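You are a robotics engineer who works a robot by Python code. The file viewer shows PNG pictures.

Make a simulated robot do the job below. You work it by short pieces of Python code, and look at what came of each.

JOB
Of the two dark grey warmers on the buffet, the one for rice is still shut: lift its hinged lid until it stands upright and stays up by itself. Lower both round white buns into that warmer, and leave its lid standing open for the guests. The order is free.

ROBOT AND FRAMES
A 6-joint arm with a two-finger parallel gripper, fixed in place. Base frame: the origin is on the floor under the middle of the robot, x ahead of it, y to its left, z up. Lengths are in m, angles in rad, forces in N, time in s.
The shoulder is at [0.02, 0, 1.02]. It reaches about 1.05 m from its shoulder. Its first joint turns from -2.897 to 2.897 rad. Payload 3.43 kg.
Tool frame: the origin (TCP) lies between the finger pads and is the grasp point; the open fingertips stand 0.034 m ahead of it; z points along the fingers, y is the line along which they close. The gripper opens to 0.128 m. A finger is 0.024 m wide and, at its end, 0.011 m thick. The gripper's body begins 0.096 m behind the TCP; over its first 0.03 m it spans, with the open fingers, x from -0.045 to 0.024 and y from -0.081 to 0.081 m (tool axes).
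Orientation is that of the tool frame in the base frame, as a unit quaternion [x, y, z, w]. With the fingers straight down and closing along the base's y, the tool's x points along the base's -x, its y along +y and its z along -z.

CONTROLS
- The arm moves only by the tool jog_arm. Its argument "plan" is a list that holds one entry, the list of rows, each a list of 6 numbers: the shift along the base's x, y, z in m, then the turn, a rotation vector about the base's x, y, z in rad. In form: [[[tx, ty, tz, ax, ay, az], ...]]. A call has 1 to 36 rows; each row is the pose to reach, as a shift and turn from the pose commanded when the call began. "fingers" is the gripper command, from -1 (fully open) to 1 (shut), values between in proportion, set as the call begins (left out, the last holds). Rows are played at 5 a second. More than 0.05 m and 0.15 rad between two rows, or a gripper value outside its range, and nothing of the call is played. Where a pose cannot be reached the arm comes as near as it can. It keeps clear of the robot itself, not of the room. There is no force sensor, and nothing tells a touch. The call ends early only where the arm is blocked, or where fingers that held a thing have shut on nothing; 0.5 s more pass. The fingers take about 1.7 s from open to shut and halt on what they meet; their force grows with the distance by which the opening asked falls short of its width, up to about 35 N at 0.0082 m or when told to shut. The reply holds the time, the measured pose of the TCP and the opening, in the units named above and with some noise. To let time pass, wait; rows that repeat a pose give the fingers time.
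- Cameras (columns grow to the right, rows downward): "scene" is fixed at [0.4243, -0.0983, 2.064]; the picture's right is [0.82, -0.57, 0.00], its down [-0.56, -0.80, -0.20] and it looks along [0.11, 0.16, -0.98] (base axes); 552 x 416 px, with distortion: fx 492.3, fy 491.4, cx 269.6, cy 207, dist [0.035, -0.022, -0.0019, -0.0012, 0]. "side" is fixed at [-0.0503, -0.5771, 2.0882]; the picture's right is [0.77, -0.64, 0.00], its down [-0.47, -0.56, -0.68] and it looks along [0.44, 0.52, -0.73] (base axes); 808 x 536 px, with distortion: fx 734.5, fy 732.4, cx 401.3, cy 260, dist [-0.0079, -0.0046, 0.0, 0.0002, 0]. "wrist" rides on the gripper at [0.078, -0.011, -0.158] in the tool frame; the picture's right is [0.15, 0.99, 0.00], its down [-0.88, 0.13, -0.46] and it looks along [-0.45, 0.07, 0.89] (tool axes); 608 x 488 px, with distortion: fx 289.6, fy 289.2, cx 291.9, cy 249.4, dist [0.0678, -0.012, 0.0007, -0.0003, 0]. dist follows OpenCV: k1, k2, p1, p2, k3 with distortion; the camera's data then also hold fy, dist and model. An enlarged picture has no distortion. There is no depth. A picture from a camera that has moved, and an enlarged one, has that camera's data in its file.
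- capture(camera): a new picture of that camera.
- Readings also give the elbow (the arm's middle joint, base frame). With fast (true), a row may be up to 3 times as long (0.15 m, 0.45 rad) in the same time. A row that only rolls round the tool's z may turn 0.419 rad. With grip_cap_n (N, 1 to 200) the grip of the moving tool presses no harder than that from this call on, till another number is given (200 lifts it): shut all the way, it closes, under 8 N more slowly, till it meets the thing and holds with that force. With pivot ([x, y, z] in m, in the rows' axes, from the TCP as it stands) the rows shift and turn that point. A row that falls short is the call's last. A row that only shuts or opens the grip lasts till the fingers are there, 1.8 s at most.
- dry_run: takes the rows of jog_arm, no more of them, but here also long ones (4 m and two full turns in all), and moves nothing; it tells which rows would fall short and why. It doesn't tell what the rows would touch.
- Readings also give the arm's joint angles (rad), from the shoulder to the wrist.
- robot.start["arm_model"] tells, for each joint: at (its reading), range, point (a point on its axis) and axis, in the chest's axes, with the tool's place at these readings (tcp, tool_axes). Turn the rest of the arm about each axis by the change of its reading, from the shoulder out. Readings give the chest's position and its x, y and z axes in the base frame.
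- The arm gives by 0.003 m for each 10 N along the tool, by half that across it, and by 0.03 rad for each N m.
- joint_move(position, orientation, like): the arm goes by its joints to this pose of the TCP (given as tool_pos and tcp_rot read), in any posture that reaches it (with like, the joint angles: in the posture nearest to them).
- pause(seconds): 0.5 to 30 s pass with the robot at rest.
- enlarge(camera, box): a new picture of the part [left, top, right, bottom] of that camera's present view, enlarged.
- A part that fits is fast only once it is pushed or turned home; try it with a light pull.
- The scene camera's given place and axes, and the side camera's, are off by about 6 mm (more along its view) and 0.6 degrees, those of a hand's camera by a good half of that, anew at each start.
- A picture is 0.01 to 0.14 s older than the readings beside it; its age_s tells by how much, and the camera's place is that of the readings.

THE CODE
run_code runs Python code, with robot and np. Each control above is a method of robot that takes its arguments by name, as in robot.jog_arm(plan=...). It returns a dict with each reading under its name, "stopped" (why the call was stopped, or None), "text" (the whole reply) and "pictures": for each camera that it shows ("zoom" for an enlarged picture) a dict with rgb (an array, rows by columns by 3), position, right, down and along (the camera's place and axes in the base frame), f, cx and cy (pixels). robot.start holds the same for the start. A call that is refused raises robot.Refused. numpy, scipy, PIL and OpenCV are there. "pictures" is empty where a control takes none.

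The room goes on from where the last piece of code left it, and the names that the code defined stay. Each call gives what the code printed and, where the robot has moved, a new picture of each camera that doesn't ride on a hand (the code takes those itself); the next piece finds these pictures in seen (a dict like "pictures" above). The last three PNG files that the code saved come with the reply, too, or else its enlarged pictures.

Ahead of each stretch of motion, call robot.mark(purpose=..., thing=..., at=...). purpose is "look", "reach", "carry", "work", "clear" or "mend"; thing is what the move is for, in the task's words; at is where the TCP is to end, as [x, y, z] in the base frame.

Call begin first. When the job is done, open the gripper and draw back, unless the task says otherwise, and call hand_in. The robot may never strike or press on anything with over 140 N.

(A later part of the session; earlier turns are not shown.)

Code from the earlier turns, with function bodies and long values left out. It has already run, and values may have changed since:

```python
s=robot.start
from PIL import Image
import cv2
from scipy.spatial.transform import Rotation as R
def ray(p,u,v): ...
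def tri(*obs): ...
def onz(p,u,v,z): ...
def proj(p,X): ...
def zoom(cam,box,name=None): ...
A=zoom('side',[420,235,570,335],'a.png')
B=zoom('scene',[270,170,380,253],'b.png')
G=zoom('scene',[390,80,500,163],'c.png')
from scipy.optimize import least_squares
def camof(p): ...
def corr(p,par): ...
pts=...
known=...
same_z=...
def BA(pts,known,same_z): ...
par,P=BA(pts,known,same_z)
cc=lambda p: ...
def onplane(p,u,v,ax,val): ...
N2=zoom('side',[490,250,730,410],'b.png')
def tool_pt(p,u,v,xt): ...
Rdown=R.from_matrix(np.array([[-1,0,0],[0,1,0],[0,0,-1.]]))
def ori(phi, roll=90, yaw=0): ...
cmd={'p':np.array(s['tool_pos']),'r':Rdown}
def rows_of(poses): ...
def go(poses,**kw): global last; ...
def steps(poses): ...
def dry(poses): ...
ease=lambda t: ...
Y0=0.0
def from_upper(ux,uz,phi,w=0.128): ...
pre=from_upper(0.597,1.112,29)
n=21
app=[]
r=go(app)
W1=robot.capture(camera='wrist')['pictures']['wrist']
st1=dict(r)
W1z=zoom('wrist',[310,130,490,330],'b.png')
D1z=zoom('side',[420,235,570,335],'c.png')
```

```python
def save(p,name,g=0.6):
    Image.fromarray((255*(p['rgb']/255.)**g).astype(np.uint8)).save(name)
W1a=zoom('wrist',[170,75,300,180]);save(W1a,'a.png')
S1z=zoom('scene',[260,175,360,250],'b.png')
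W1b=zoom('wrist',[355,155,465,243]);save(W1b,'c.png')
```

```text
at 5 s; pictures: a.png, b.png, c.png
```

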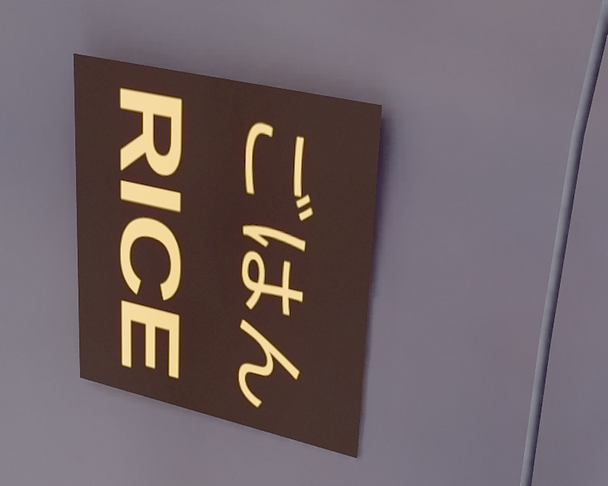

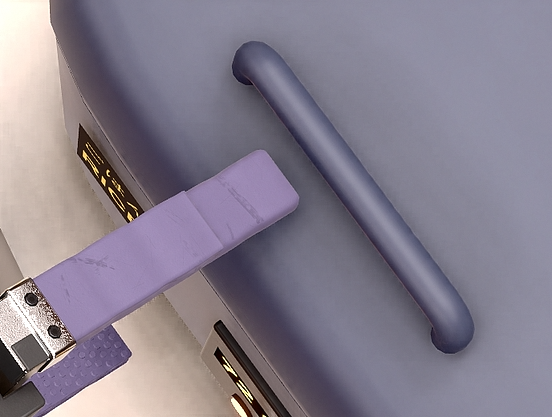

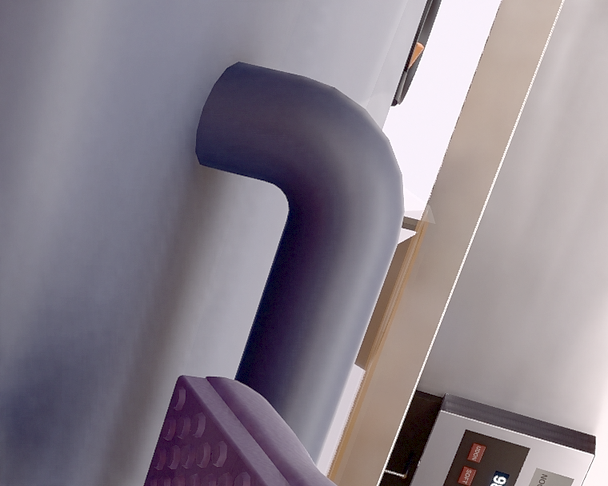

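```python
pts['rTL'].append((W1a,382,105));pts['rTR'].append((W1a,357,457));pts['rBR'].append((W1a,80,377));pts['rBL'].append((W1a,74,54))
pts['postL'].append((W1b,221,113));pts['postR'].append((W1z,199,427))
T1=np.array(st1['tool_pos']);R1=R.from_quat(st1['tcp_rot'])
known+= [(D1z,316,258,T1+R1.apply([-0.012,0.064,0.034]))]
par,P=BA(pts,known,same_z)
xb=(P['postL'][0]+P['postR'][0])/2
def tangent_dist(p,u,v,c):
    o,d=ray(cc(p),u,v);n=np.array([-d[2],d[0]]);n/=np.linalg.norm(n);return n@(np.array(c)-o[[0,2]])
obs=[(W1b,280,245,1),(W1b,245,350,1),(W1b,393,255,-1),(W1b,357,360,-1),(W1z,245,395,1),(W1z,283,405,-1),
(S1z,300,142,None),(S1z,332,119,None),(S1z,400,274,None),(S1z,432,250,None),(A,330,196,None),(A,352,168,None),(A,440,287,None),(A,464,257,None)]
f=lambda x:[abs(tangent_dist(p,u,v,x[:2]))-x[2] for p,u,v,sg in obs]
sol=least_squares(f,[xb,1.122,0.0065],x_scale=0.001);print('bar',sol.x,np.array(f(sol.x)))
print('seam',[onplane(W1a,u,v,0,P['rTR'][0]+0.001) for u,v in [(527,480),(545,350),(570,190)]])
def tool_pt1(p,u,v,xt,T=T1,Rr=R1):
    o,d=ray(cc(p),u,v);o=Rr.inv().apply(o-T);d=Rr.inv().apply(d)
    return o+d*(xt-o[0])/d[0]
for uv in [(179,376),(205,377),(235,380),(262,397)]: print(tool_pt1(W1b,*uv,0.012),tool_pt1(W1b,*uv,0.0115))
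print('tip',T1+R1.apply([0,0.064,0.034]),T1+R1.apply([0,0.075,0.034]))
print(proj(cc(S1z),T1+R1.apply([[0.012,0.074,0.034],[-0.012,0.074,0.034],[-0.012,0.064,0.034],[-0.012,-0.064,0.034]])))
```

```text
res postR 2 [-1.4985  1.441 ]
known [ 0.0002 -0.0013]
known [-0.0001  0.0002]
known [ 0.0007 -0.0011]
known [ 0.0006 -0.0004]
known [-0.0002  0.0005]
known [0.0006 0.0006]
known [-0.0005  0.0019]
postL [0.6183 0.0414 1.1042] [0.0012 0.0007 0.0008]
postR [ 0.6191 -0.0783  1.1041] [0.0012 0.0009 0.001 ]
rTL [0.5698 0.0755 1.0105] [0.0013 0.0007 0.0012]
rTR [0.5701 0.0263 1.0104] [0.0011 0.0006 0.0012]
rBR [0.5703 0.0261 0.9511] [0.0012 0.0006 0.0015]
rBL [0.5697 0.0754 0.9517] [0.0014 0.0007 0.0017]
bunL [0.4188 0.219  0.8738] [0.0015 0.0018 0.0034]
bunR [ 0.4657 -0.1562  0.8723] [0.0013 0.0011 0.0027]
cardO [0.4747 0.1406 0.8647] [0.0015 0.0013 0.0028]
cardBR [0.4548 0.058  0.853 ] [0.0013 0.0011 0.0026]
cardTop [0.491  0.0512 0.9008] [0.0016 0.0011 0.0029]
cardBack [0.5263 0.0452 0.8531] [0.0016 0.0012 0.0026]
led [ 0.564 -0.049  0.936] [0.0016 0.001  0.0025]
radO [0.4723 0.364  0.8647] [0.0017 0.002  0.0028]
spoonO [0.472  0.4674 0.8647] [0.002  0.0025 0.0028]
radBR [0.4669 0.2795 0.853 ] [0.0016 0.0017 0.0026]
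radTop [0.5056 0.2807 0.8984] [0.0017 0.0018 0.0029]
radBack [0.5397 0.279  0.8533] [0.0018 0.0017 0.0027]
trayFL [ 0.517  -0.2389  0.8662] [0.0015 0.0014 0.0027]
trayBL [ 0.753  -0.2384  0.8662] [0.0024 0.0015 0.0027]
trayBR [ 0.7546 -0.5343  0.866 ] [0.0028 0.0026 0.0028]
sockR [ 1.15   -0.0566  0.8555] [0.0052 0.0021 0.0053]
[[ 0.0008  0.0011  0.0044 -0.009   0.0075  0.0022]
 [-0.0019 -0.0011  0.006   0.0019 -0.0003  0.0016]
 [-0.0011 -0.0013  0.0016 -0.0004 -0.0019 -0.0029]]
bar [0.6213 1.1231 0.0066] [ 0.0003  0.0003  0.0002  0.0005  0.0001 -0.0003  0.0009 -0.0003  0.0001
  0.0006 -0.001  -0.0005 -0.0006 -0.0003]
seam [array([0.5711, 0.0299, 1.0403]), array([0.5711, 0.0484, 1.0405]), array([0.5711, 0.0692, 1.0411])]
[0.012  0.065  0.0359] [0.0115 0.0656 0.0374]
[0.012  0.0687 0.037 ] [0.0115 0.0694 0.0384]
[0.012  0.0729 0.0375] [0.0115 0.0736 0.039 ]
[0.012  0.0748 0.0325] [0.0115 0.0755 0.0339]
tip [ 0.5979 -0.0003  1.1115] [ 0.6033 -0.0004  1.1211]
[[266.2337 149.9486]
 [306.2212 204.8836]
 [292.6044 216.961 ]
 [136.4055 355.5026]]
at 5 s; pictures: none, as the robot has not moved
```

```python
ins=[from_upper(0.603,1.1085,29),from_upper(0.610,1.1058,29),from_upper(0.616,1.1049,29),from_upper(0.6192,1.1047,29)]
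r=go(ins)
def tips(r):
    T=np.array(r['tool_pos']);Rr=R.from_quat(r['tcp_rot']);w=r['grip_width']
    print('upper tip',T+Rr.apply([0,w/2,0.034]),'lower tip',T+Rr.apply([0,-w/2,0.034]))
tips(r)
W2b=zoom('wrist',[345,155,475,259]);save(W2b,'a.png')
S2z=zoom('scene',[260,175,360,250],'b.png')
D2z=zoom('side',[420,235,570,335]);save(D2z,'c.png')
```

```text
time: 5.8
tool_pos: [0.5575, -0.0007, 1.0653]
tcp_rot: [0.609, 0.608, 0.361, 0.359]
grip_width: 0.1275
joint angles: [-0.002, -0.133, 0.0, 2.417, 0.002, -0.211, 1.573]
elbow: [0.0057, -0.0002, 1.4176]
joints allow a turn about the tool's z of: [1.396, -4.538]
chest position: [-0.0003, 0.0007, 1.0172]
chest axes: [[1.0, 0.0, 0.0001], [0.0, 1.0, 0.0], [-0.0001, 0.0, 1.0]]
err [-0.0009 -0.0007  0.0001] [ 0.0032 -0.0038  0.0002]
upper tip [ 0.618  -0.0008  1.1048] lower tip [ 0.5566 -0.0005  0.9931]
at 6 s; pictures: scene, side, a.png, b.png, c.png
```

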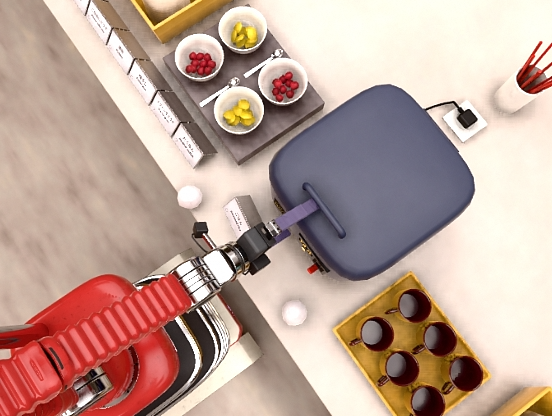

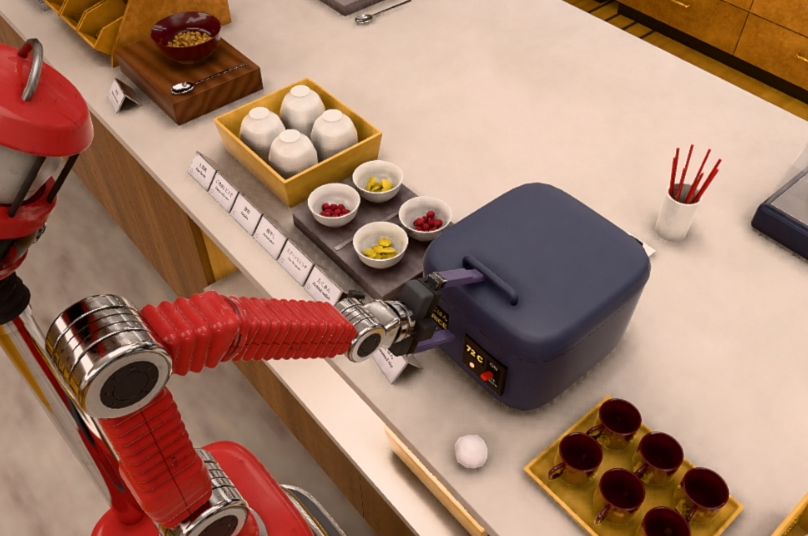

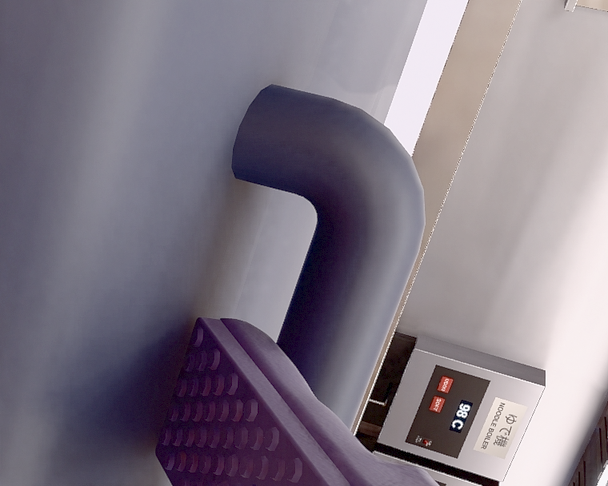

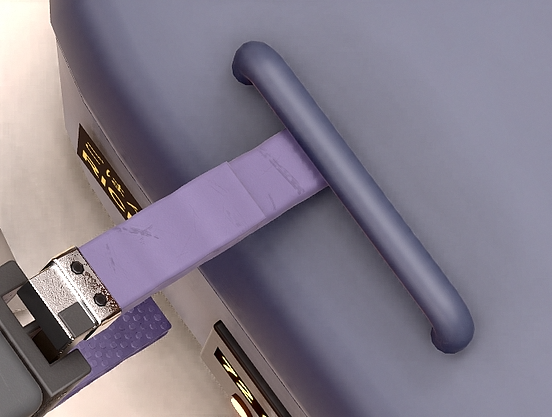

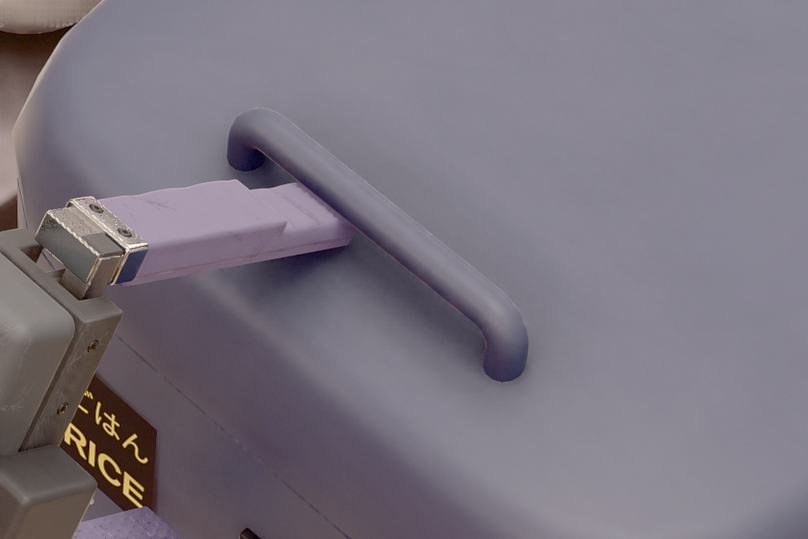

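```python
st2=dict(r)
def fitbar(obs,x0):
    f=lambda x:[abs(tangent_dist(p,u,v,x))-0.0066 for p,u,v in obs]
    sol=least_squares(f,x0,x_scale=0.001);print('bar',sol.x,np.array(f(sol.x)));return sol.x
b=fitbar([(W2b,308,250),(W2b,284,325),(W2b,410,280),(W2b,365,410),(S2z,400,274),(S2z,432,250)],[0.6215,1.123])
def intool(b,r):
    return R.from_quat(r['tcp_rot']).inv().apply(np.array([b[0],0,b[1]])-r['tool_pos'])
print(intool(b,st2))
print('post',tri((cc(W2b),255,132),(cc(A),245,158),(cc(B),176,86)),onplane(W2b,255,132,0,b[0]))
for z in [1.03,1.04,1.05]:
    print('hinge',z,onplane(G,173,143,2,z),onplane(G,348,358,2,z))
print('side seam',np.array([onplane(N2,u,v,2,1.0405) for u,v in [(0,303),(40,334),(70,356),(110,371),(152,379),(200,372),(243,352),(300,312),(400,233),(490,157),(519,122)]]))
for z in [1.08,1.09]: print('lid back',onplane(G,255,250,2,z))
```

```text
bar [0.6215 1.1233] [0.0007 0.0005 0.0003 0.0009 0.0003 0.0004]
[0.0009 0.0817 0.0281]
post (array([0.6183, 0.0412, 1.1041]), [0.00022142592710742772, 0.00040836792515195914, 0.00040086779783826096]) [0.6215 0.0405 1.1039]
hinge 1.03 [0.9541 0.0453 1.03  ] [ 0.9546 -0.0759  1.03  ]
hinge 1.04 [0.949  0.0439 1.04  ] [ 0.9495 -0.0762  1.04  ]
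hinge 1.05 [0.9438 0.0425 1.05  ] [ 0.9443 -0.0764  1.05  ]
side seam [[ 0.5687 -0.0789  1.0405]
 [ 0.5705 -0.1065  1.0405]
 [ 0.5724 -0.1263  1.0405]
 [ 0.5813 -0.146   1.0405]
 [ 0.5941 -0.1633  1.0405]
 [ 0.6161 -0.1762  1.0405]
 [ 0.6424 -0.1821  1.0405]
 [ 0.6846 -0.1843  1.0405]
 [ 0.766  -0.1844  1.0405]
 [ 0.8461 -0.1823  1.0405]
 [ 0.8792 -0.1769  1.0405]]
lid back [ 0.9269 -0.0184  1.08  ]
lid back [ 0.9218 -0.0192  1.09  ]
at 6 s; pictures: none, as the robot has not moved
```

```python
Hg=np.array([0.939,1.042])
def lid2w(pt,th,H=None):
    H=Hg if H is None else H
    t=np.radians(th);d=np.array(pt)-H
    return H+np.array([d[0]*np.cos(t)+d[1]*np.sin(t),-d[0]*np.sin(t)+d[1]*np.cos(t)])
U0=np.array([0.6200,1.1047])
ps=[from_upper(*lid2w(U0,th),29+th) for th in [0.5,1.5,3,4.7,6.2,7]]
robot.mark(purpose='work',thing='lid of the rice warmer',at=[0.92,0.0,1.33])
r=go(ps);tips(r);st3=dict(r)
W3b=zoom('wrist',[345,155,475,259]);save(W3b,'a.png')
S3z=zoom('scene',[270,170,380,253],'b.png')
W3=robot.capture(camera='wrist')['pictures']['wrist'];save(W3,'c.png')
D3z=zoom('side',[420,215,570,315])
```

```text
time: 7.6
tool_pos: [0.562, 0.0001, 1.1096]
tcp_rot: [0.628, 0.63, 0.322, 0.323]
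grip_width: 0.1269
joint angles: [0.0, -0.178, 0.0, 2.262, 0.009, 0.11, 1.559]
elbow: [-0.0112, -0.0026, 1.4192]
joints allow a turn about the tool's z of: [1.571, -4.712]
chest position: [-0.0003, 0.0007, 1.0172]
chest axes: [[1.0, 0.0, 0.0002], [0.0, 1.0, 0.0], [-0.0002, 0.0, 1.0]]
err [-0.0029  0.0001 -0.0017] [-0.0025 -0.0051  0.0019]
upper tip [0.6266 0.0003 1.1413] lower tip [ 0.5526 -0.0001  1.0382]
at 8 s; pictures: scene, side, a.png, b.png, c.png
```

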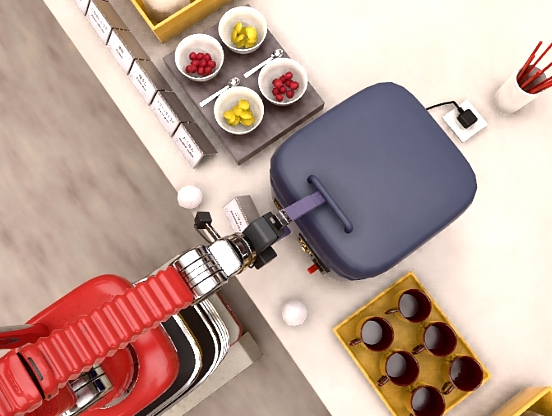

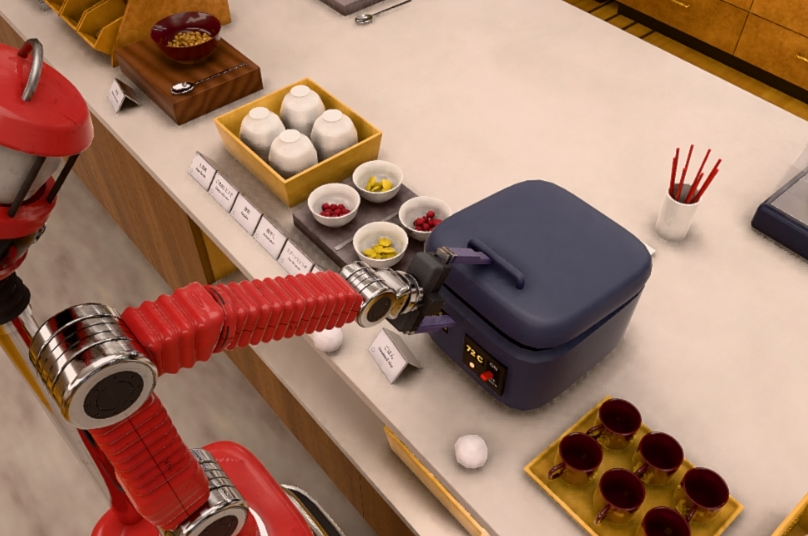

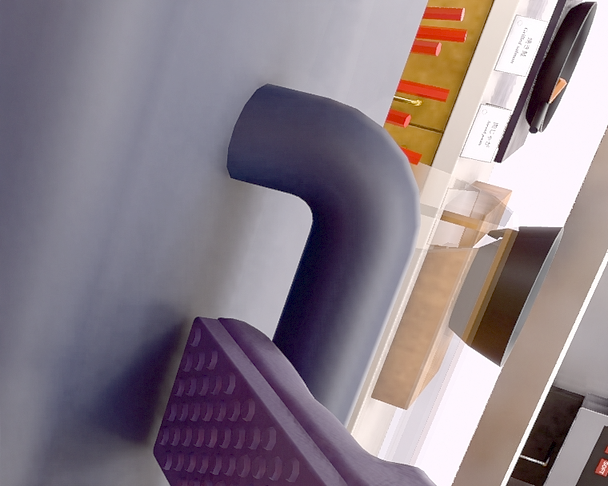

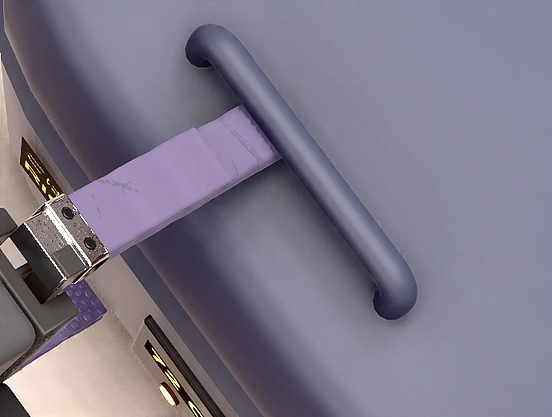

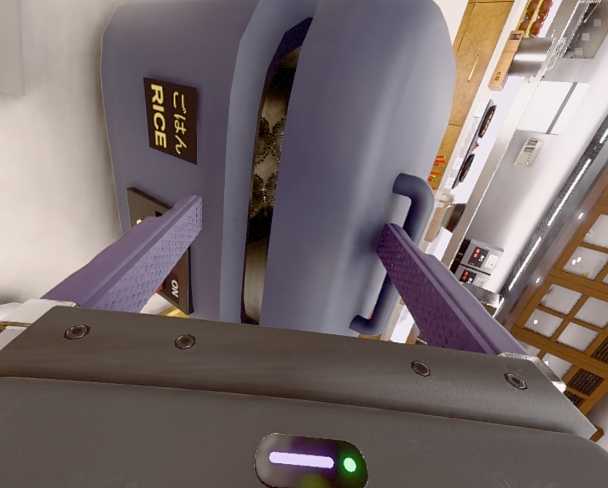

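```python
b3=fitbar([(W3b,302,250),(W3b,279,325),(W3b,402,280),(W3b,354,410),(S3z,250,119),(S3z,279,98),(S3z,345,250),(S3z,374,228)],[0.63,1.16])
print(intool(b3,st3))
print('radius',np.linalg.norm(b-Hg),np.linalg.norm(b3-Hg))
ang=lambda q:np.degrees(np.arctan2(q[1]-Hg[1],Hg[0]-q[0]))
print('angle',ang(b3)-ang(b))
save(D3z,'a.png')
N3=zoom('side',[490,250,730,410]);save(N3,'b.png')
G3=zoom('scene',[390,80,500,163],'c.png')
```

```text
bar [0.6292 1.1587] [ 0.0005  0.      0.0001  0.0004 -0.0002  0.0003  0.0004 -0.0002]
[-0.0004  0.0791  0.0258]
radius 0.3277673646911621 0.33111098524058724
angle 6.279488199097079
at 8 s; pictures: a.png, b.png, c.png
```

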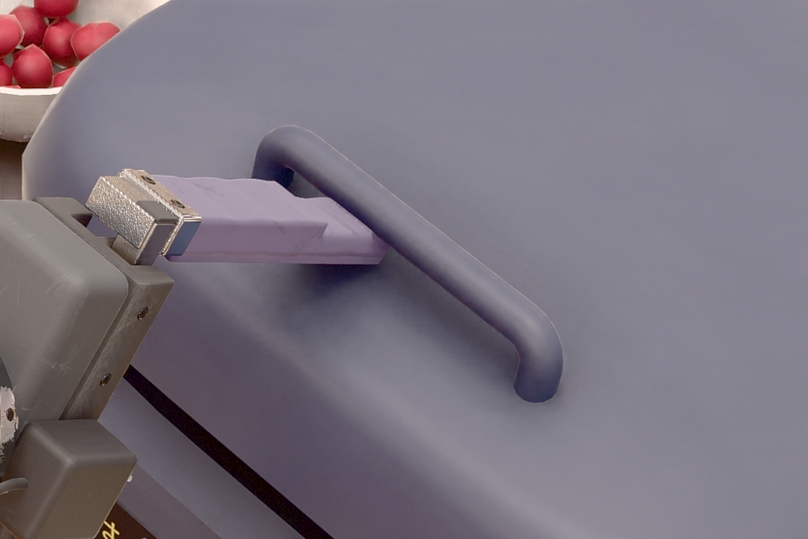

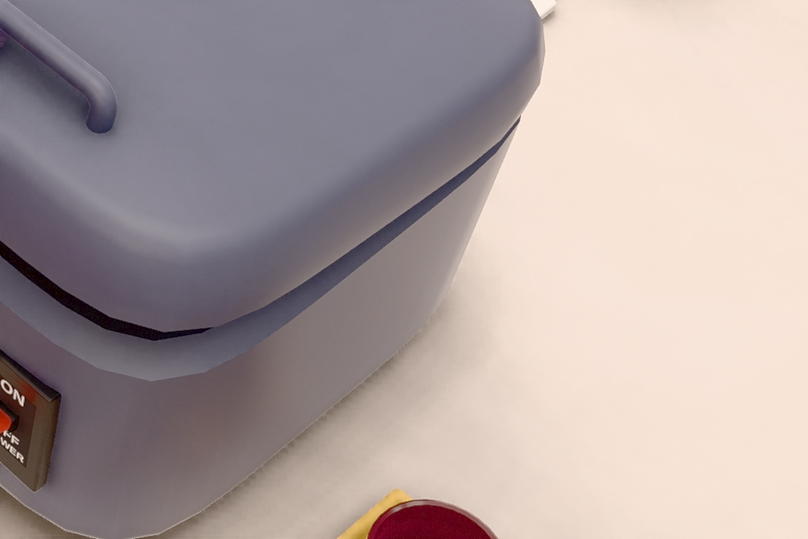

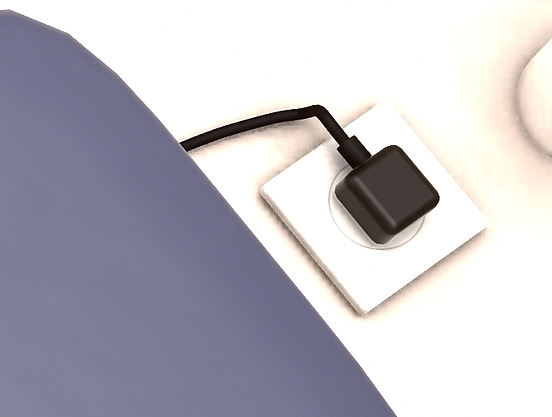

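```python
def match(p,q,u,v,hw=35,search=120,du=0,dv=0):
    g=lambda im: cv2.GaussianBlur(cv2.cvtColor(im,cv2.COLOR_RGB2GRAY).astype(np.float32),(0,0),1.0)
    a,b_=g(p['rgb']),g(q['rgb'])
    u0,v0=max(u-hw,0),max(v-hw,0)
    t=a[v0:v+hw,u0:u+hw]
    x0,y0=max(u+du-search,0),max(v+dv-search,0)
    m=cv2.matchTemplate(b_[y0:v+dv+search,x0:u+du+search],t,cv2.TM_CCOEFF_NORMED)
    _,sc,_,(x,y)=cv2.minMaxLoc(m)
    sx=0.5*(m[y,x-1]-m[y,x+1])/(m[y,x-1]-2*m[y,x]+m[y,x+1]) if 0<x<m.shape[1]-1 else 0
    sy=0.5*(m[y-1,x]-m[y+1,x])/(m[y-1,x]-2*m[y,x]+m[y+1,x]) if 0<y<m.shape[0]-1 else 0
    return x0+x+sx+(u-u0),y0+y+sy+(v-v0),sc
for nm,(ua,va),(ub,vb) in [('L',(254,132),(182,80)),('R',(506,335),(362,324))]:
    ma=match(A,D3z,ua,va,40);mb=match(B,S3z,ub,vb,28)
    X0,e0=tri((cc(A),ua,va),(cc(B),ub,vb));X1,e1=tri((cc(D3z),*ma[:2]),(cc(S3z),*mb[:2]))
    d=X1-X0;m_=(X0+X1)/2
    print(nm,ma,mb,X0,X1,d,e0,e1,'hinge z at x=.935:',m_[2]-(0.935-m_[0])*d[0]/d[2])
    for p,q,uv,mm in [(A,D3z,(ua,va),ma),(B,S3z,(ub,vb),mb)]:
        d=onplane(q,*mm[:2],1,X0[1])-onplane(p,*uv,1,X0[1]);print('   single',d,m_[2]-(0.935-m_[0])*d[0]/d[2])
print(onplane(N2,152,378,1,-0.1633),onplane(N3,163,332,1,-0.1633))
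N4=zoom('side',[600,240,690,300]);save(N4,'a.png')
N5=zoom('side',[480,315,600,395]);save(N5,'b.png')
```

```text
L (np.float32(281.9829), np.float32(140.82486), 0.9524675607681274) (np.float32(209.2535), np.float32(41.95035), 0.9032424092292786) [0.6196 0.0401 1.1164] [0.6281 0.0398 1.1585] [ 0.0085 -0.0003  0.0421] [0.00038609582243324513, 0.0003860958224332543] [0.0005284489640007729, 0.0005284489640005833] hinge z at x=.935: 1.0749078838108184
   single [0.009  0.     0.0415] 1.0697764838299473
   single [0.0086 0.     0.0406] 1.071144853767355
R (np.float32(540.27795), np.float32(351.0968), 0.9779211282730103) (np.float32(397.04843), np.float32(297.48193), 0.8994247913360596) [ 0.6188 -0.0776  1.1186] [ 0.6275 -0.0781  1.1571] [ 0.0086 -0.0005  0.0384] [8.84002792855998e-05, 8.840027928566528e-05] [3.498653530852951e-05, 3.4986535308646714e-05] hinge z at x=.935: 1.067916809363994
   single [0.0093 0.     0.0375] 1.0602745333922419
   single [0.0127 0.     0.0203] 0.9433021431144083
[ 0.5939 -0.1633  1.0415] [ 0.5943 -0.1633  1.081 ]
at 8 s; pictures: a.png, b.png
```

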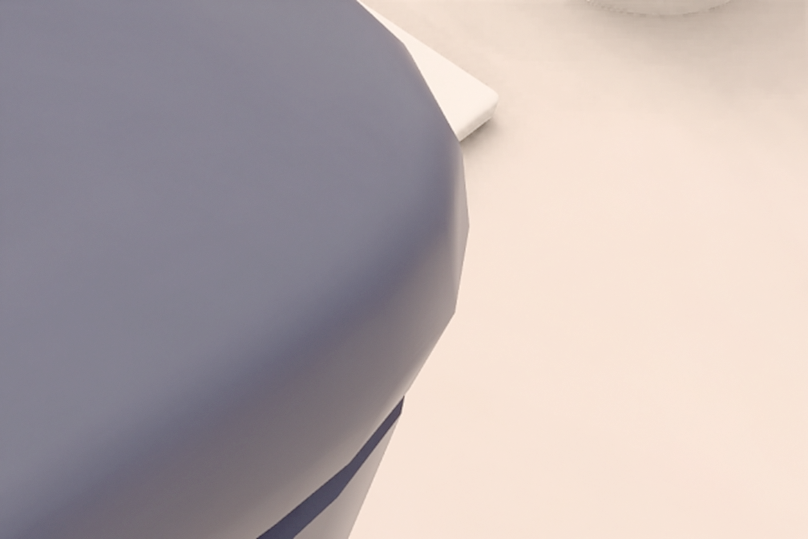

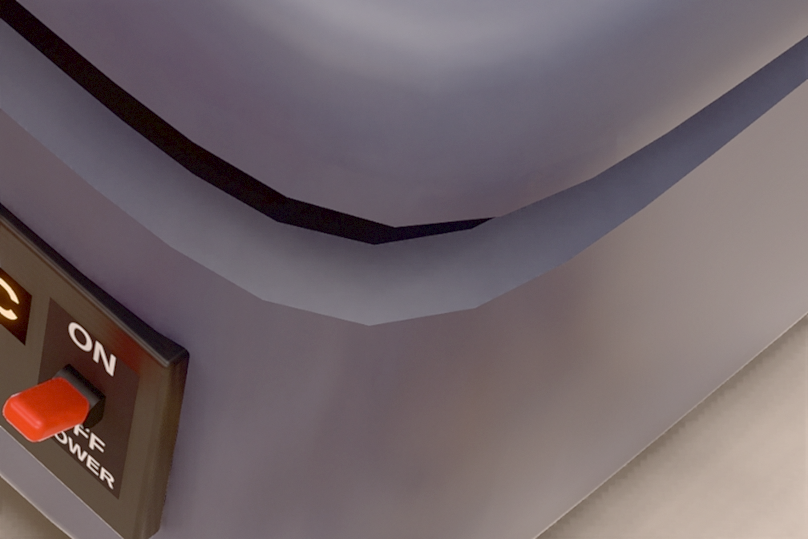

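```python
Hg=np.array([0.928,1.065])
th3=ang(b3)-ang(b);print(th3)
p3=cmd['p'].copy()
ps=[]
for i in range(1,9):
    th=th3+(22-th3)*ease(i/8)
    d=lid2w(b3,th-th3)-b3
    ps.append((p3+[d[0],0,d[1]],ori(36)))
print(steps(ps))
r=go(ps);tips(r);st4=dict(r)
W4b=zoom('wrist',[345,155,475,259]);save(W4b,'a.png')
S4z=zoom('scene',[300,140,410,223],'b.png')
W4=robot.capture(camera='wrist')['pictures']['wrist'];save(W4,'c.png')
```

```text
6.642604551958785
(np.float64(0.015411261135784915), 0.0)
time: 9.4
tool_pos: [0.5994, 0.0005, 1.1865]
tcp_rot: [0.629, 0.631, 0.322, 0.321]
grip_width: 0.127
joint angles: [0.002, -0.148, 0.0, 2.032, 0.01, 0.314, 1.559]
elbow: [0.0006, -0.0034, 1.4209]
joints allow a turn about the tool's z of: [1.396, -4.538]
chest position: [-0.0003, 0.0007, 1.0172]
chest axes: [[1.0, 0.0, 0.0001], [0.0, 1.0, 0.0], [-0.0001, 0.0, 1.0]]
err [-0.001   0.0005 -0.0006] [-0.     -0.0013  0.0032]
upper tip [0.6642 0.0007 1.218 ] lower tip [0.5897 0.0005 1.1151]
at 9 s; pictures: scene, side, a.png, b.png, c.png
```

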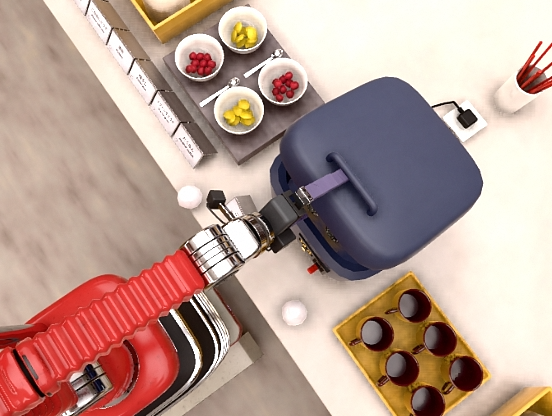

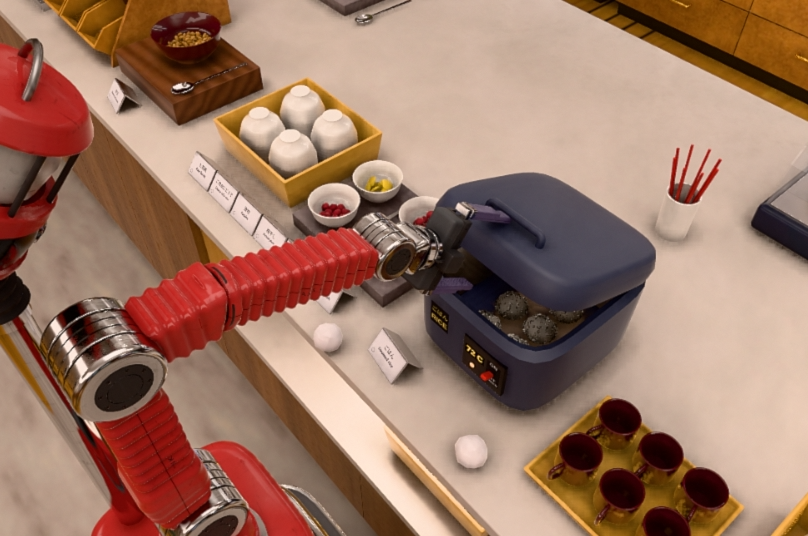

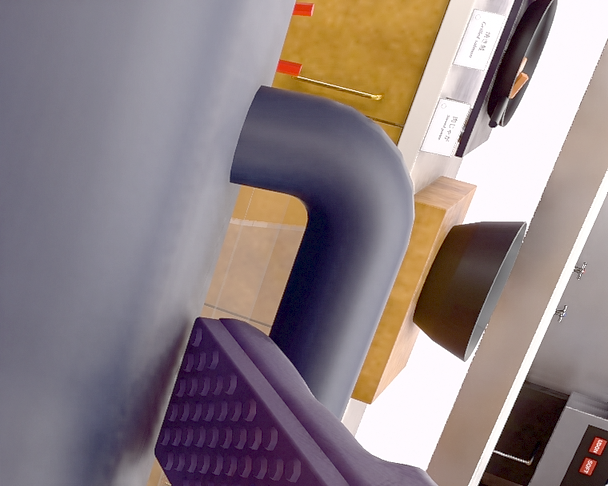

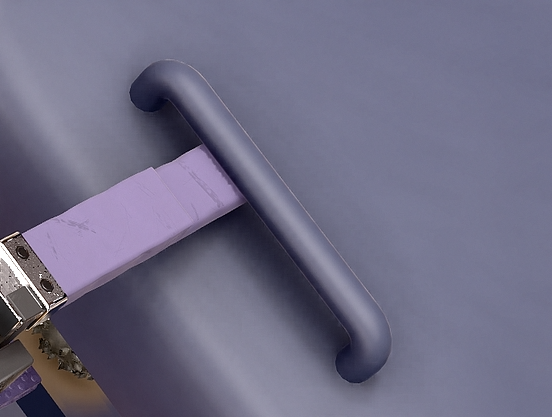

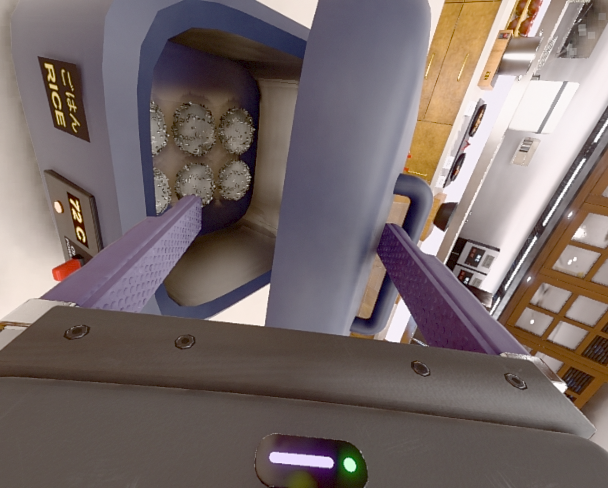

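```python
b4=fitbar([(W4b,297,250),(W4b,273,325),(W4b,393,280),(W4b,346,410),(S4z,215,163),(S4z,246,140),(S4z,310,293),(S4z,341,270)],[0.67,1.23])
print(intool(b4,st4))
print('radius',[np.linalg.norm(q-Hg) for q in (b,b3,b4)])
th4=ang(b4)-ang(b);print('angle',th4)
E0=np.array([0.5705,1.0415])
e4=lid2w(E0,th4);print('edge',e4,intool(e4,st4))
print(proj(cc(W4),np.array([[e4[0],y,e4[1]] for y in (0.06,0.02,-0.02,-0.06)])))
N6=zoom('side',[430,160,700,400]);save(N6,'a.png')
print(proj(cc(N6),np.array([[lid2w([0.5939,1.0415],th4)[0],-0.1633,lid2w([0.5939,1.0415],th4)[1]]])))
W4c=zoom('wrist',[120,60,330,260]);save(W4c,'b.png')
```

```text
bar [0.6675 1.2336] [ 0.0003  0.     -0.0001  0.0003 -0.0005  0.0005  0.0004 -0.0005]
[-0.0007  0.0781  0.0275]
radius [np.float64(0.3120178427642688), np.float64(0.313205351100041), np.float64(0.31029988209765347)]
angle 22.134402205115826
edge [0.588  1.1779] [-0.0005 -0.0136 -0.0042]
[[287.3063 141.3649]
 [277.0841 217.1551]
 [268.8659 277.1292]
 [262.006  326.5561]]
[[375.4782 339.2067]]
at 9 s; pictures: a.png, b.png
```

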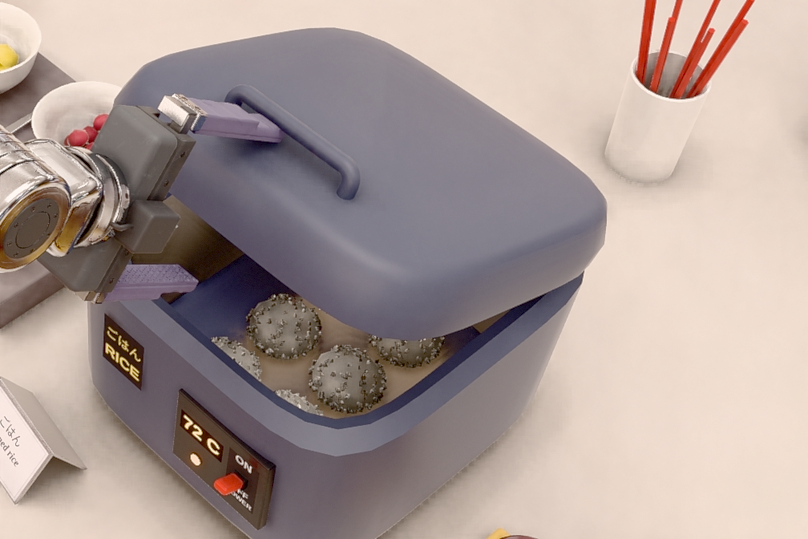

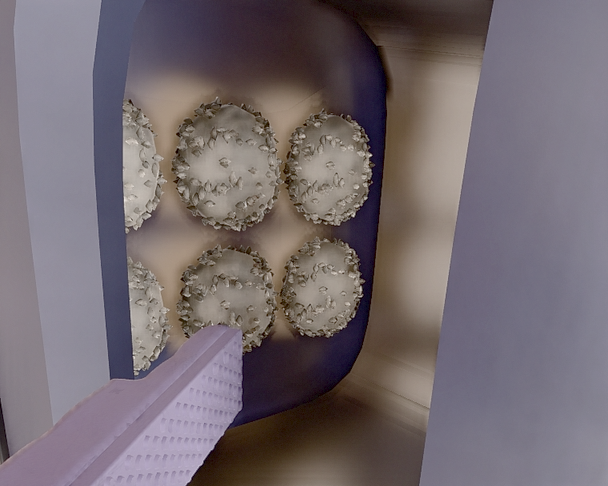

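```python
def circle_fit(bs,x0):
    f=lambda x:[(np.linalg.norm(q-x[:2])-x[2])/0.001 for q in bs]+[(x[0]-0.928)/0.005,(x[1]-1.062)/0.008]
    sol=least_squares(f,list(x0)+[0.311],x_scale=0.001);print('hinge',sol.x,np.array(f(sol.x)));return sol.x[:2]
Hg=circle_fit([b,b3,b4],Hg)
th4=ang(b4)-ang(b);print(th4)
fing=lambda w: float(1-2*w/0.128)
p4,r4=cmd['p'].copy(),cmd['r']
bt=r4.inv().apply(np.array([b4[0],0,b4[1]])-p4);print(bt)
ps=[];n=9
for i in range(1,n+1):
    t=ease(i/n)
    th=th4+(32-th4)*t;phi=36+(43-36)*t
    q=lid2w(b4,th-th4);rr=ori(phi)
    ps.append((np.array([q[0],0,q[1]])-rr.apply(bt-np.array([0,(0.128-0.074)/2*t,0.0015*t])),rr))
print(steps(ps))
r=go(ps,fingers=fing(0.074));tips(r);st5=dict(r)
W5=robot.capture(camera='wrist')['pictures']['wrist'];save(W5,'a.png')
W5b=zoom('wrist',[210,130,430,306]);save(W5b,'b.png')
D5=zoom('side',[440,140,620,260]);save(D5,'c.png')
```

```text
hinge [0.9272 1.0599 0.3129] [-0.6691  1.1172 -0.4481 -0.1639 -0.2666]
22.052823188426473
[-0.     0.077  0.027]
(np.float64(0.014062710999339582), 0.020278379649371757)
time: 11.7
tool_pos: [0.6464, 0.0002, 1.2563]
tcp_rot: [0.646, 0.649, 0.284, 0.283]
grip_width: 0.0732
joint angles: [0.002, -0.005, 0.0, 1.651, 0.005, 0.67, 1.564]
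elbow: [0.0592, -0.0003, 1.4185]
joints allow a turn about the tool's z of: [1.396, -4.538]
chest position: [-0.0003, 0.0007, 1.0172]
chest axes: [[1.0, 0.0, 0.0001], [0.0, 1.0, 0.0], [-0.0001, 0.0, 1.0]]
err [-0.0023  0.0002 -0.0003] [-0.0004 -0.0051  0.0045]
upper tip [0.6962 0.0004 1.2601] lower tip [0.6466 0.0002 1.2063]
at 12 s; pictures: scene, side, a.png, b.png, c.png
```

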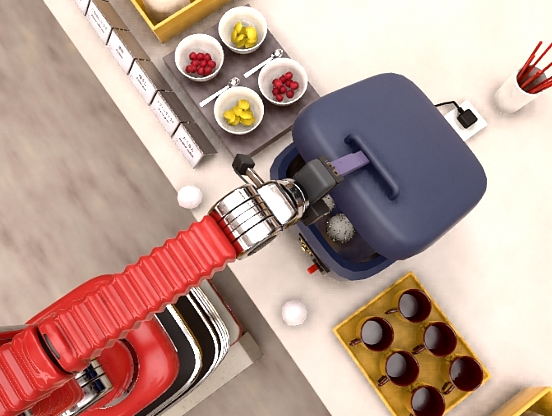

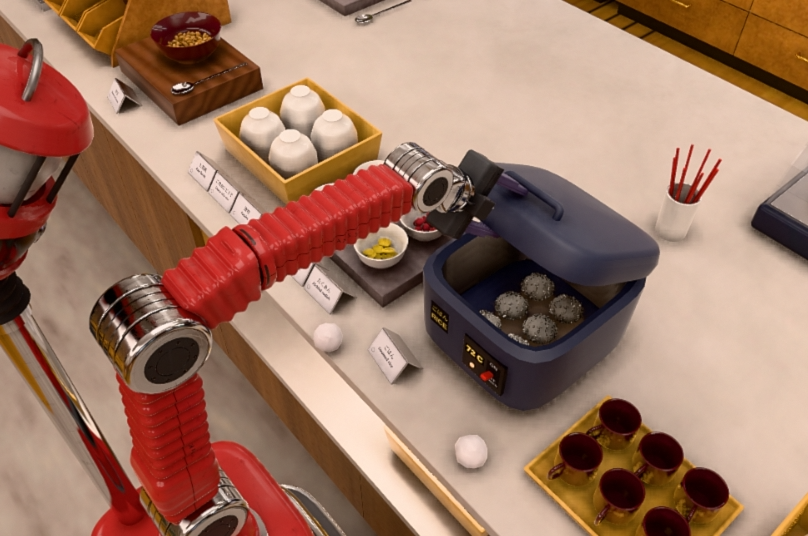

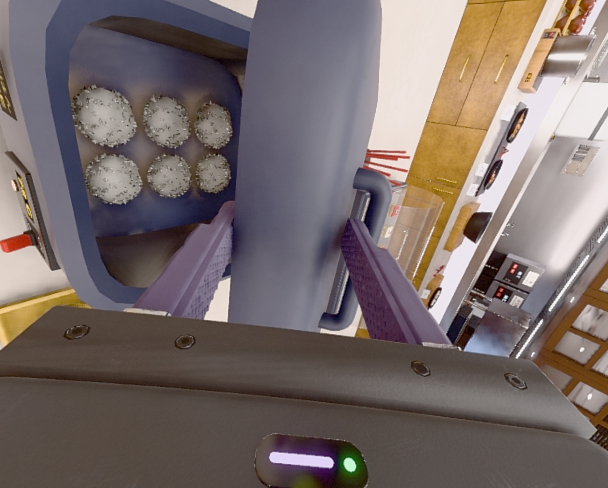

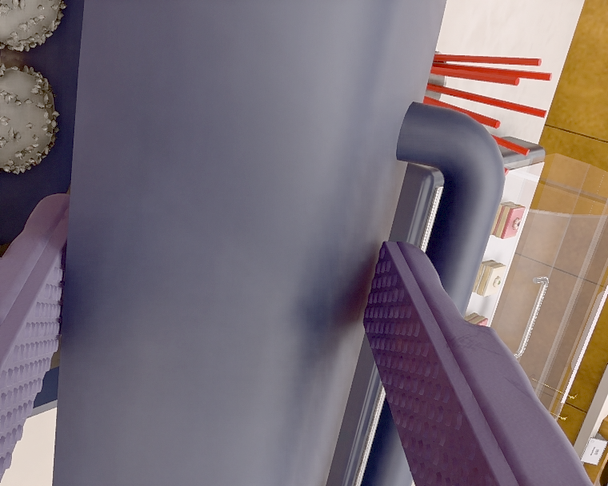

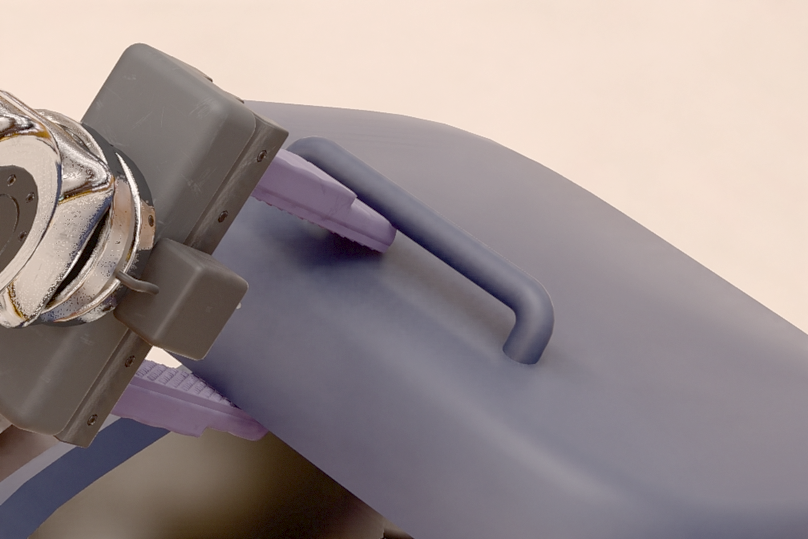

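```python
def from_lower(lx,lz,phi,w):
    r=ori(phi);return np.array([lx,Y0,lz])-r.apply([0,-w/2,0.034]),r
Lw=cmd['p']+cmd['r'].apply([0,-0.037,0.034])
L0=lid2w(Lw[[0,2]],-32);print(L0)
L1=np.array([0.606,1.0425])
ps=[];n=16
for i in range(1,n+1):
    t=ease(i/n)
    th=32+(64-32)*t;phi=43+(20-43)*t
    k=min(1,(11-(phi-th))/11)
    ps.append(from_lower(*lid2w(L0+(L1-L0)*k,th),phi,0.074))
print(steps(ps))
d=dry(ps)
if 'every row' in d['text']:
    r=go(ps);tips(r);st6=dict(r)
    W6=robot.capture(camera='wrist')['pictures']['wrist'];save(W6,'a.png')
    S6=zoom('scene',[270,40,530,290]);save(S6,'b.png',0.8)
    D6=zoom('side',[400,70,730,370]);save(D6,'c.png')
```

```text
[0.613  1.0363]
(np.float64(0.015282520487472416), 0.03743765333989795)
every row is in reach
time: 15.1
tool_pos: [0.7503, 0.0003, 1.3872]
tcp_rot: [0.58, 0.58, 0.403, 0.405]
grip_width: 0.0744
joint angles: [-0.002, 0.147, 0.0, 1.354, -0.007, 0.426, 1.578]
elbow: [0.1141, 0.0004, 1.4089]
joints allow a turn about the tool's z of: [1.396, -4.538]
chest position: [-0.0, 0.0007, 1.0172]
chest axes: [[1.0, 0.0, -0.0002], [0.0, 1.0, 0.0], [0.0002, 0.0, 1.0]]
err [-0.0012  0.0003 -0.0001] [-0.0023  0.0049 -0.0016]
upper tip [0.7951 0.0003 1.4103] lower tip [0.7693 0.0002 1.3405]
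at 15 s; pictures: scene, side, a.png, b.png, c.png
```

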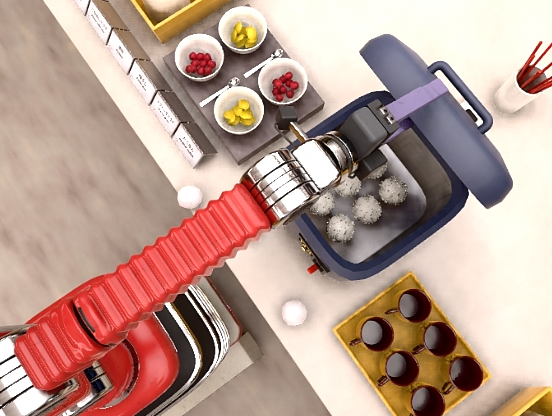

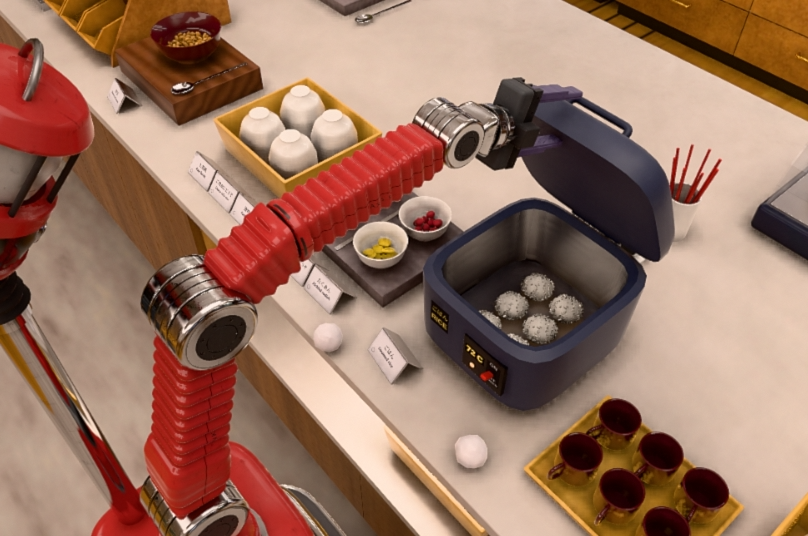

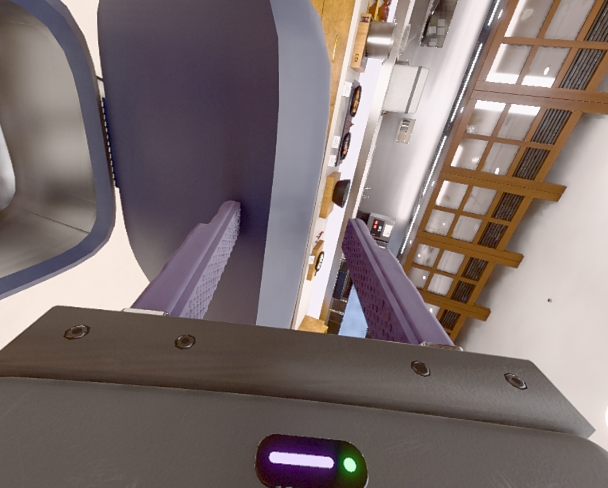

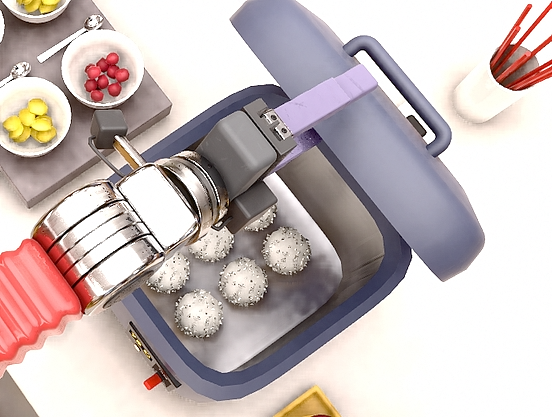

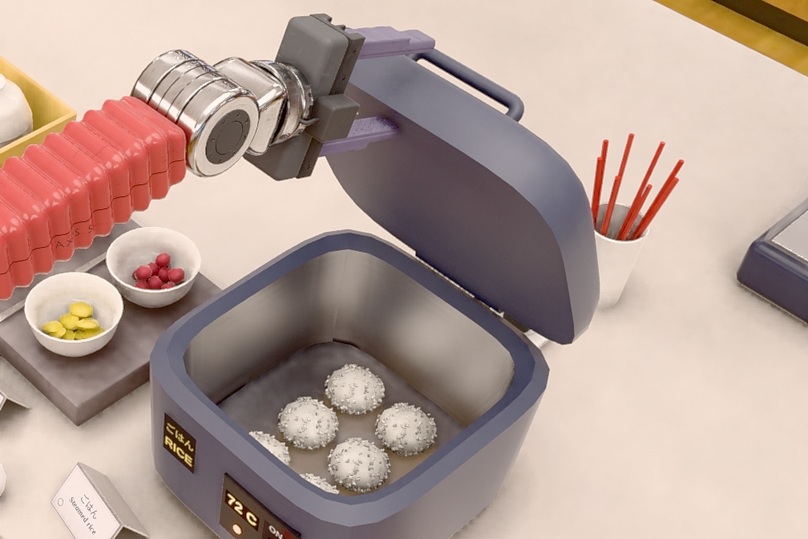

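```python
def lid_angle(p,u,v):
    X=onplane(p,u,v,1,-0.1633);q=X[[0,2]]
    print('corner',X,'radius',np.linalg.norm(q-Hg),np.linalg.norm(np.array([0.5939,1.0415])-Hg),'angle',ang(q)-ang([0.5939,1.0415]))
X,e=tri((cc(S6),441,146),(cc(D6),515,104));print(X,e,ang(X[[0,2]])-ang([0.6195,1.120]),np.linalg.norm(X[[0,2]]-Hg))
ps=[];n=16
for i in range(1,n+1):
    t=ease(i/n)
    ps.append(from_lower(*lid2w(L1,64+(91-64)*t),20+(12-20)*t,0.074))
print(steps(ps))
d=dry(ps)
if 'every row' in d['text']:
    r=go(ps);tips(r);st7=dict(r)
    W7=robot.capture(camera='wrist')['pictures']['wrist'];save(W7,'a.png')
    S7=zoom('scene',[280,10,552,260]);save(S7,'b.png',0.8)
    D7=zoom('side',[420,30,770,330]);save(D7,'c.png')
```

```text
[ 0.834  -0.0786  1.373 ] [0.0006883388934998367, 0.0006883388934999588] 62.3714133986601 0.3267479132871324
(np.float64(0.013497136483788459), 0.013021792466051476)
every row is in reach
time: 18.6
tool_pos: [0.8901, -0.0001, 1.4237]
tcp_rot: [0.549, 0.55, 0.444, 0.446]
grip_width: 0.0742
joint angles: [0.0, 0.562, 0.0, 0.75, -0.002, 0.468, 1.571]
elbow: [0.2646, 0.001, 1.3369]
joints allow a turn about the tool's z of: [1.396, -4.538]
chest position: [0.0002, 0.0007, 1.0172]
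chest axes: [[1.0, 0.0, -0.0004], [0.0, 1.0, 0.0], [0.0004, 0.0, 1.0]]
err [ 0.0002 -0.0001 -0.0009] [-0.0031 -0.0001 -0.0007]
upper tip [ 0.9311 -0.      1.4529] lower tip [ 0.9156 -0.0003  1.3803]
at 19 s; pictures: scene, side, a.png, b.png, c.png
```

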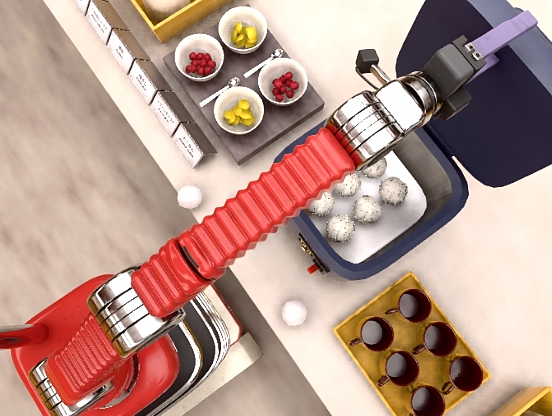

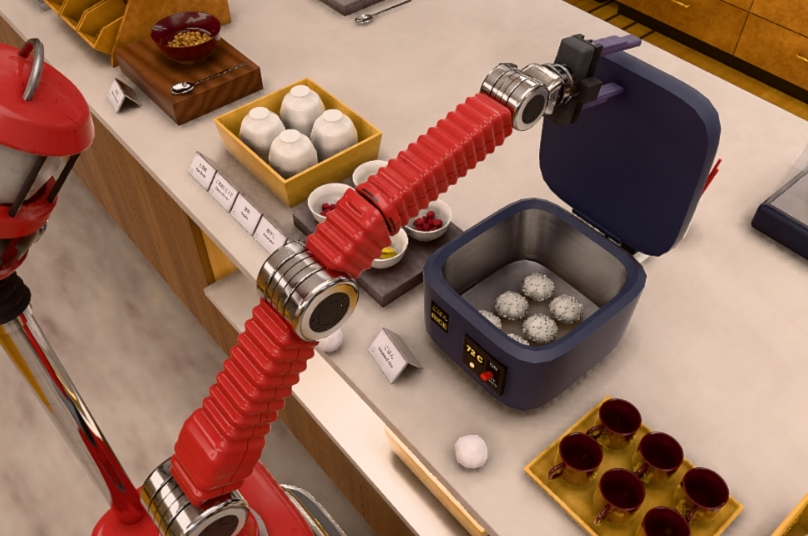

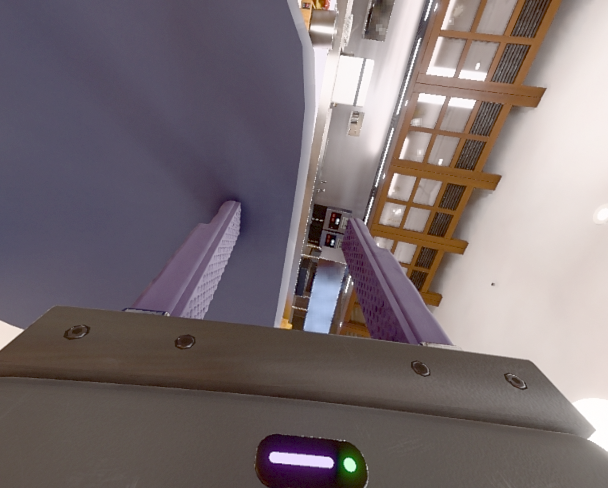

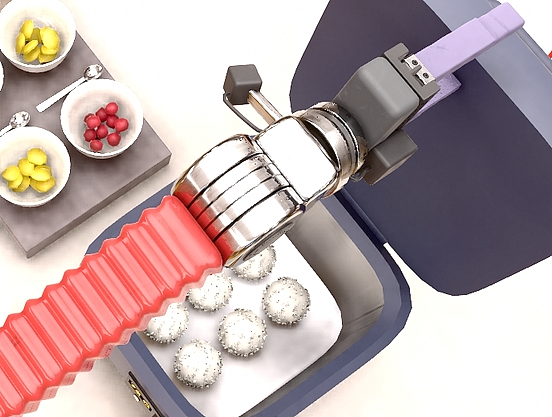

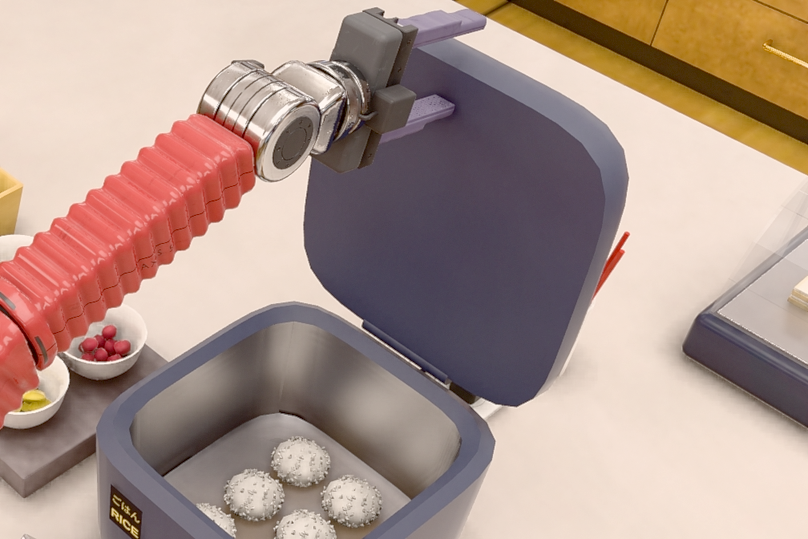

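```python
D7a=zoom('side',[600,50,780,170]);save(D7a,'a.png')
D7b=zoom('side',[550,175,700,275]);save(D7b,'b.png')
S7a=zoom('scene',[412,105,552,210]);save(S7a,'c.png')
```

```text
at 19 s; pictures: a.png, b.png, c.png
```

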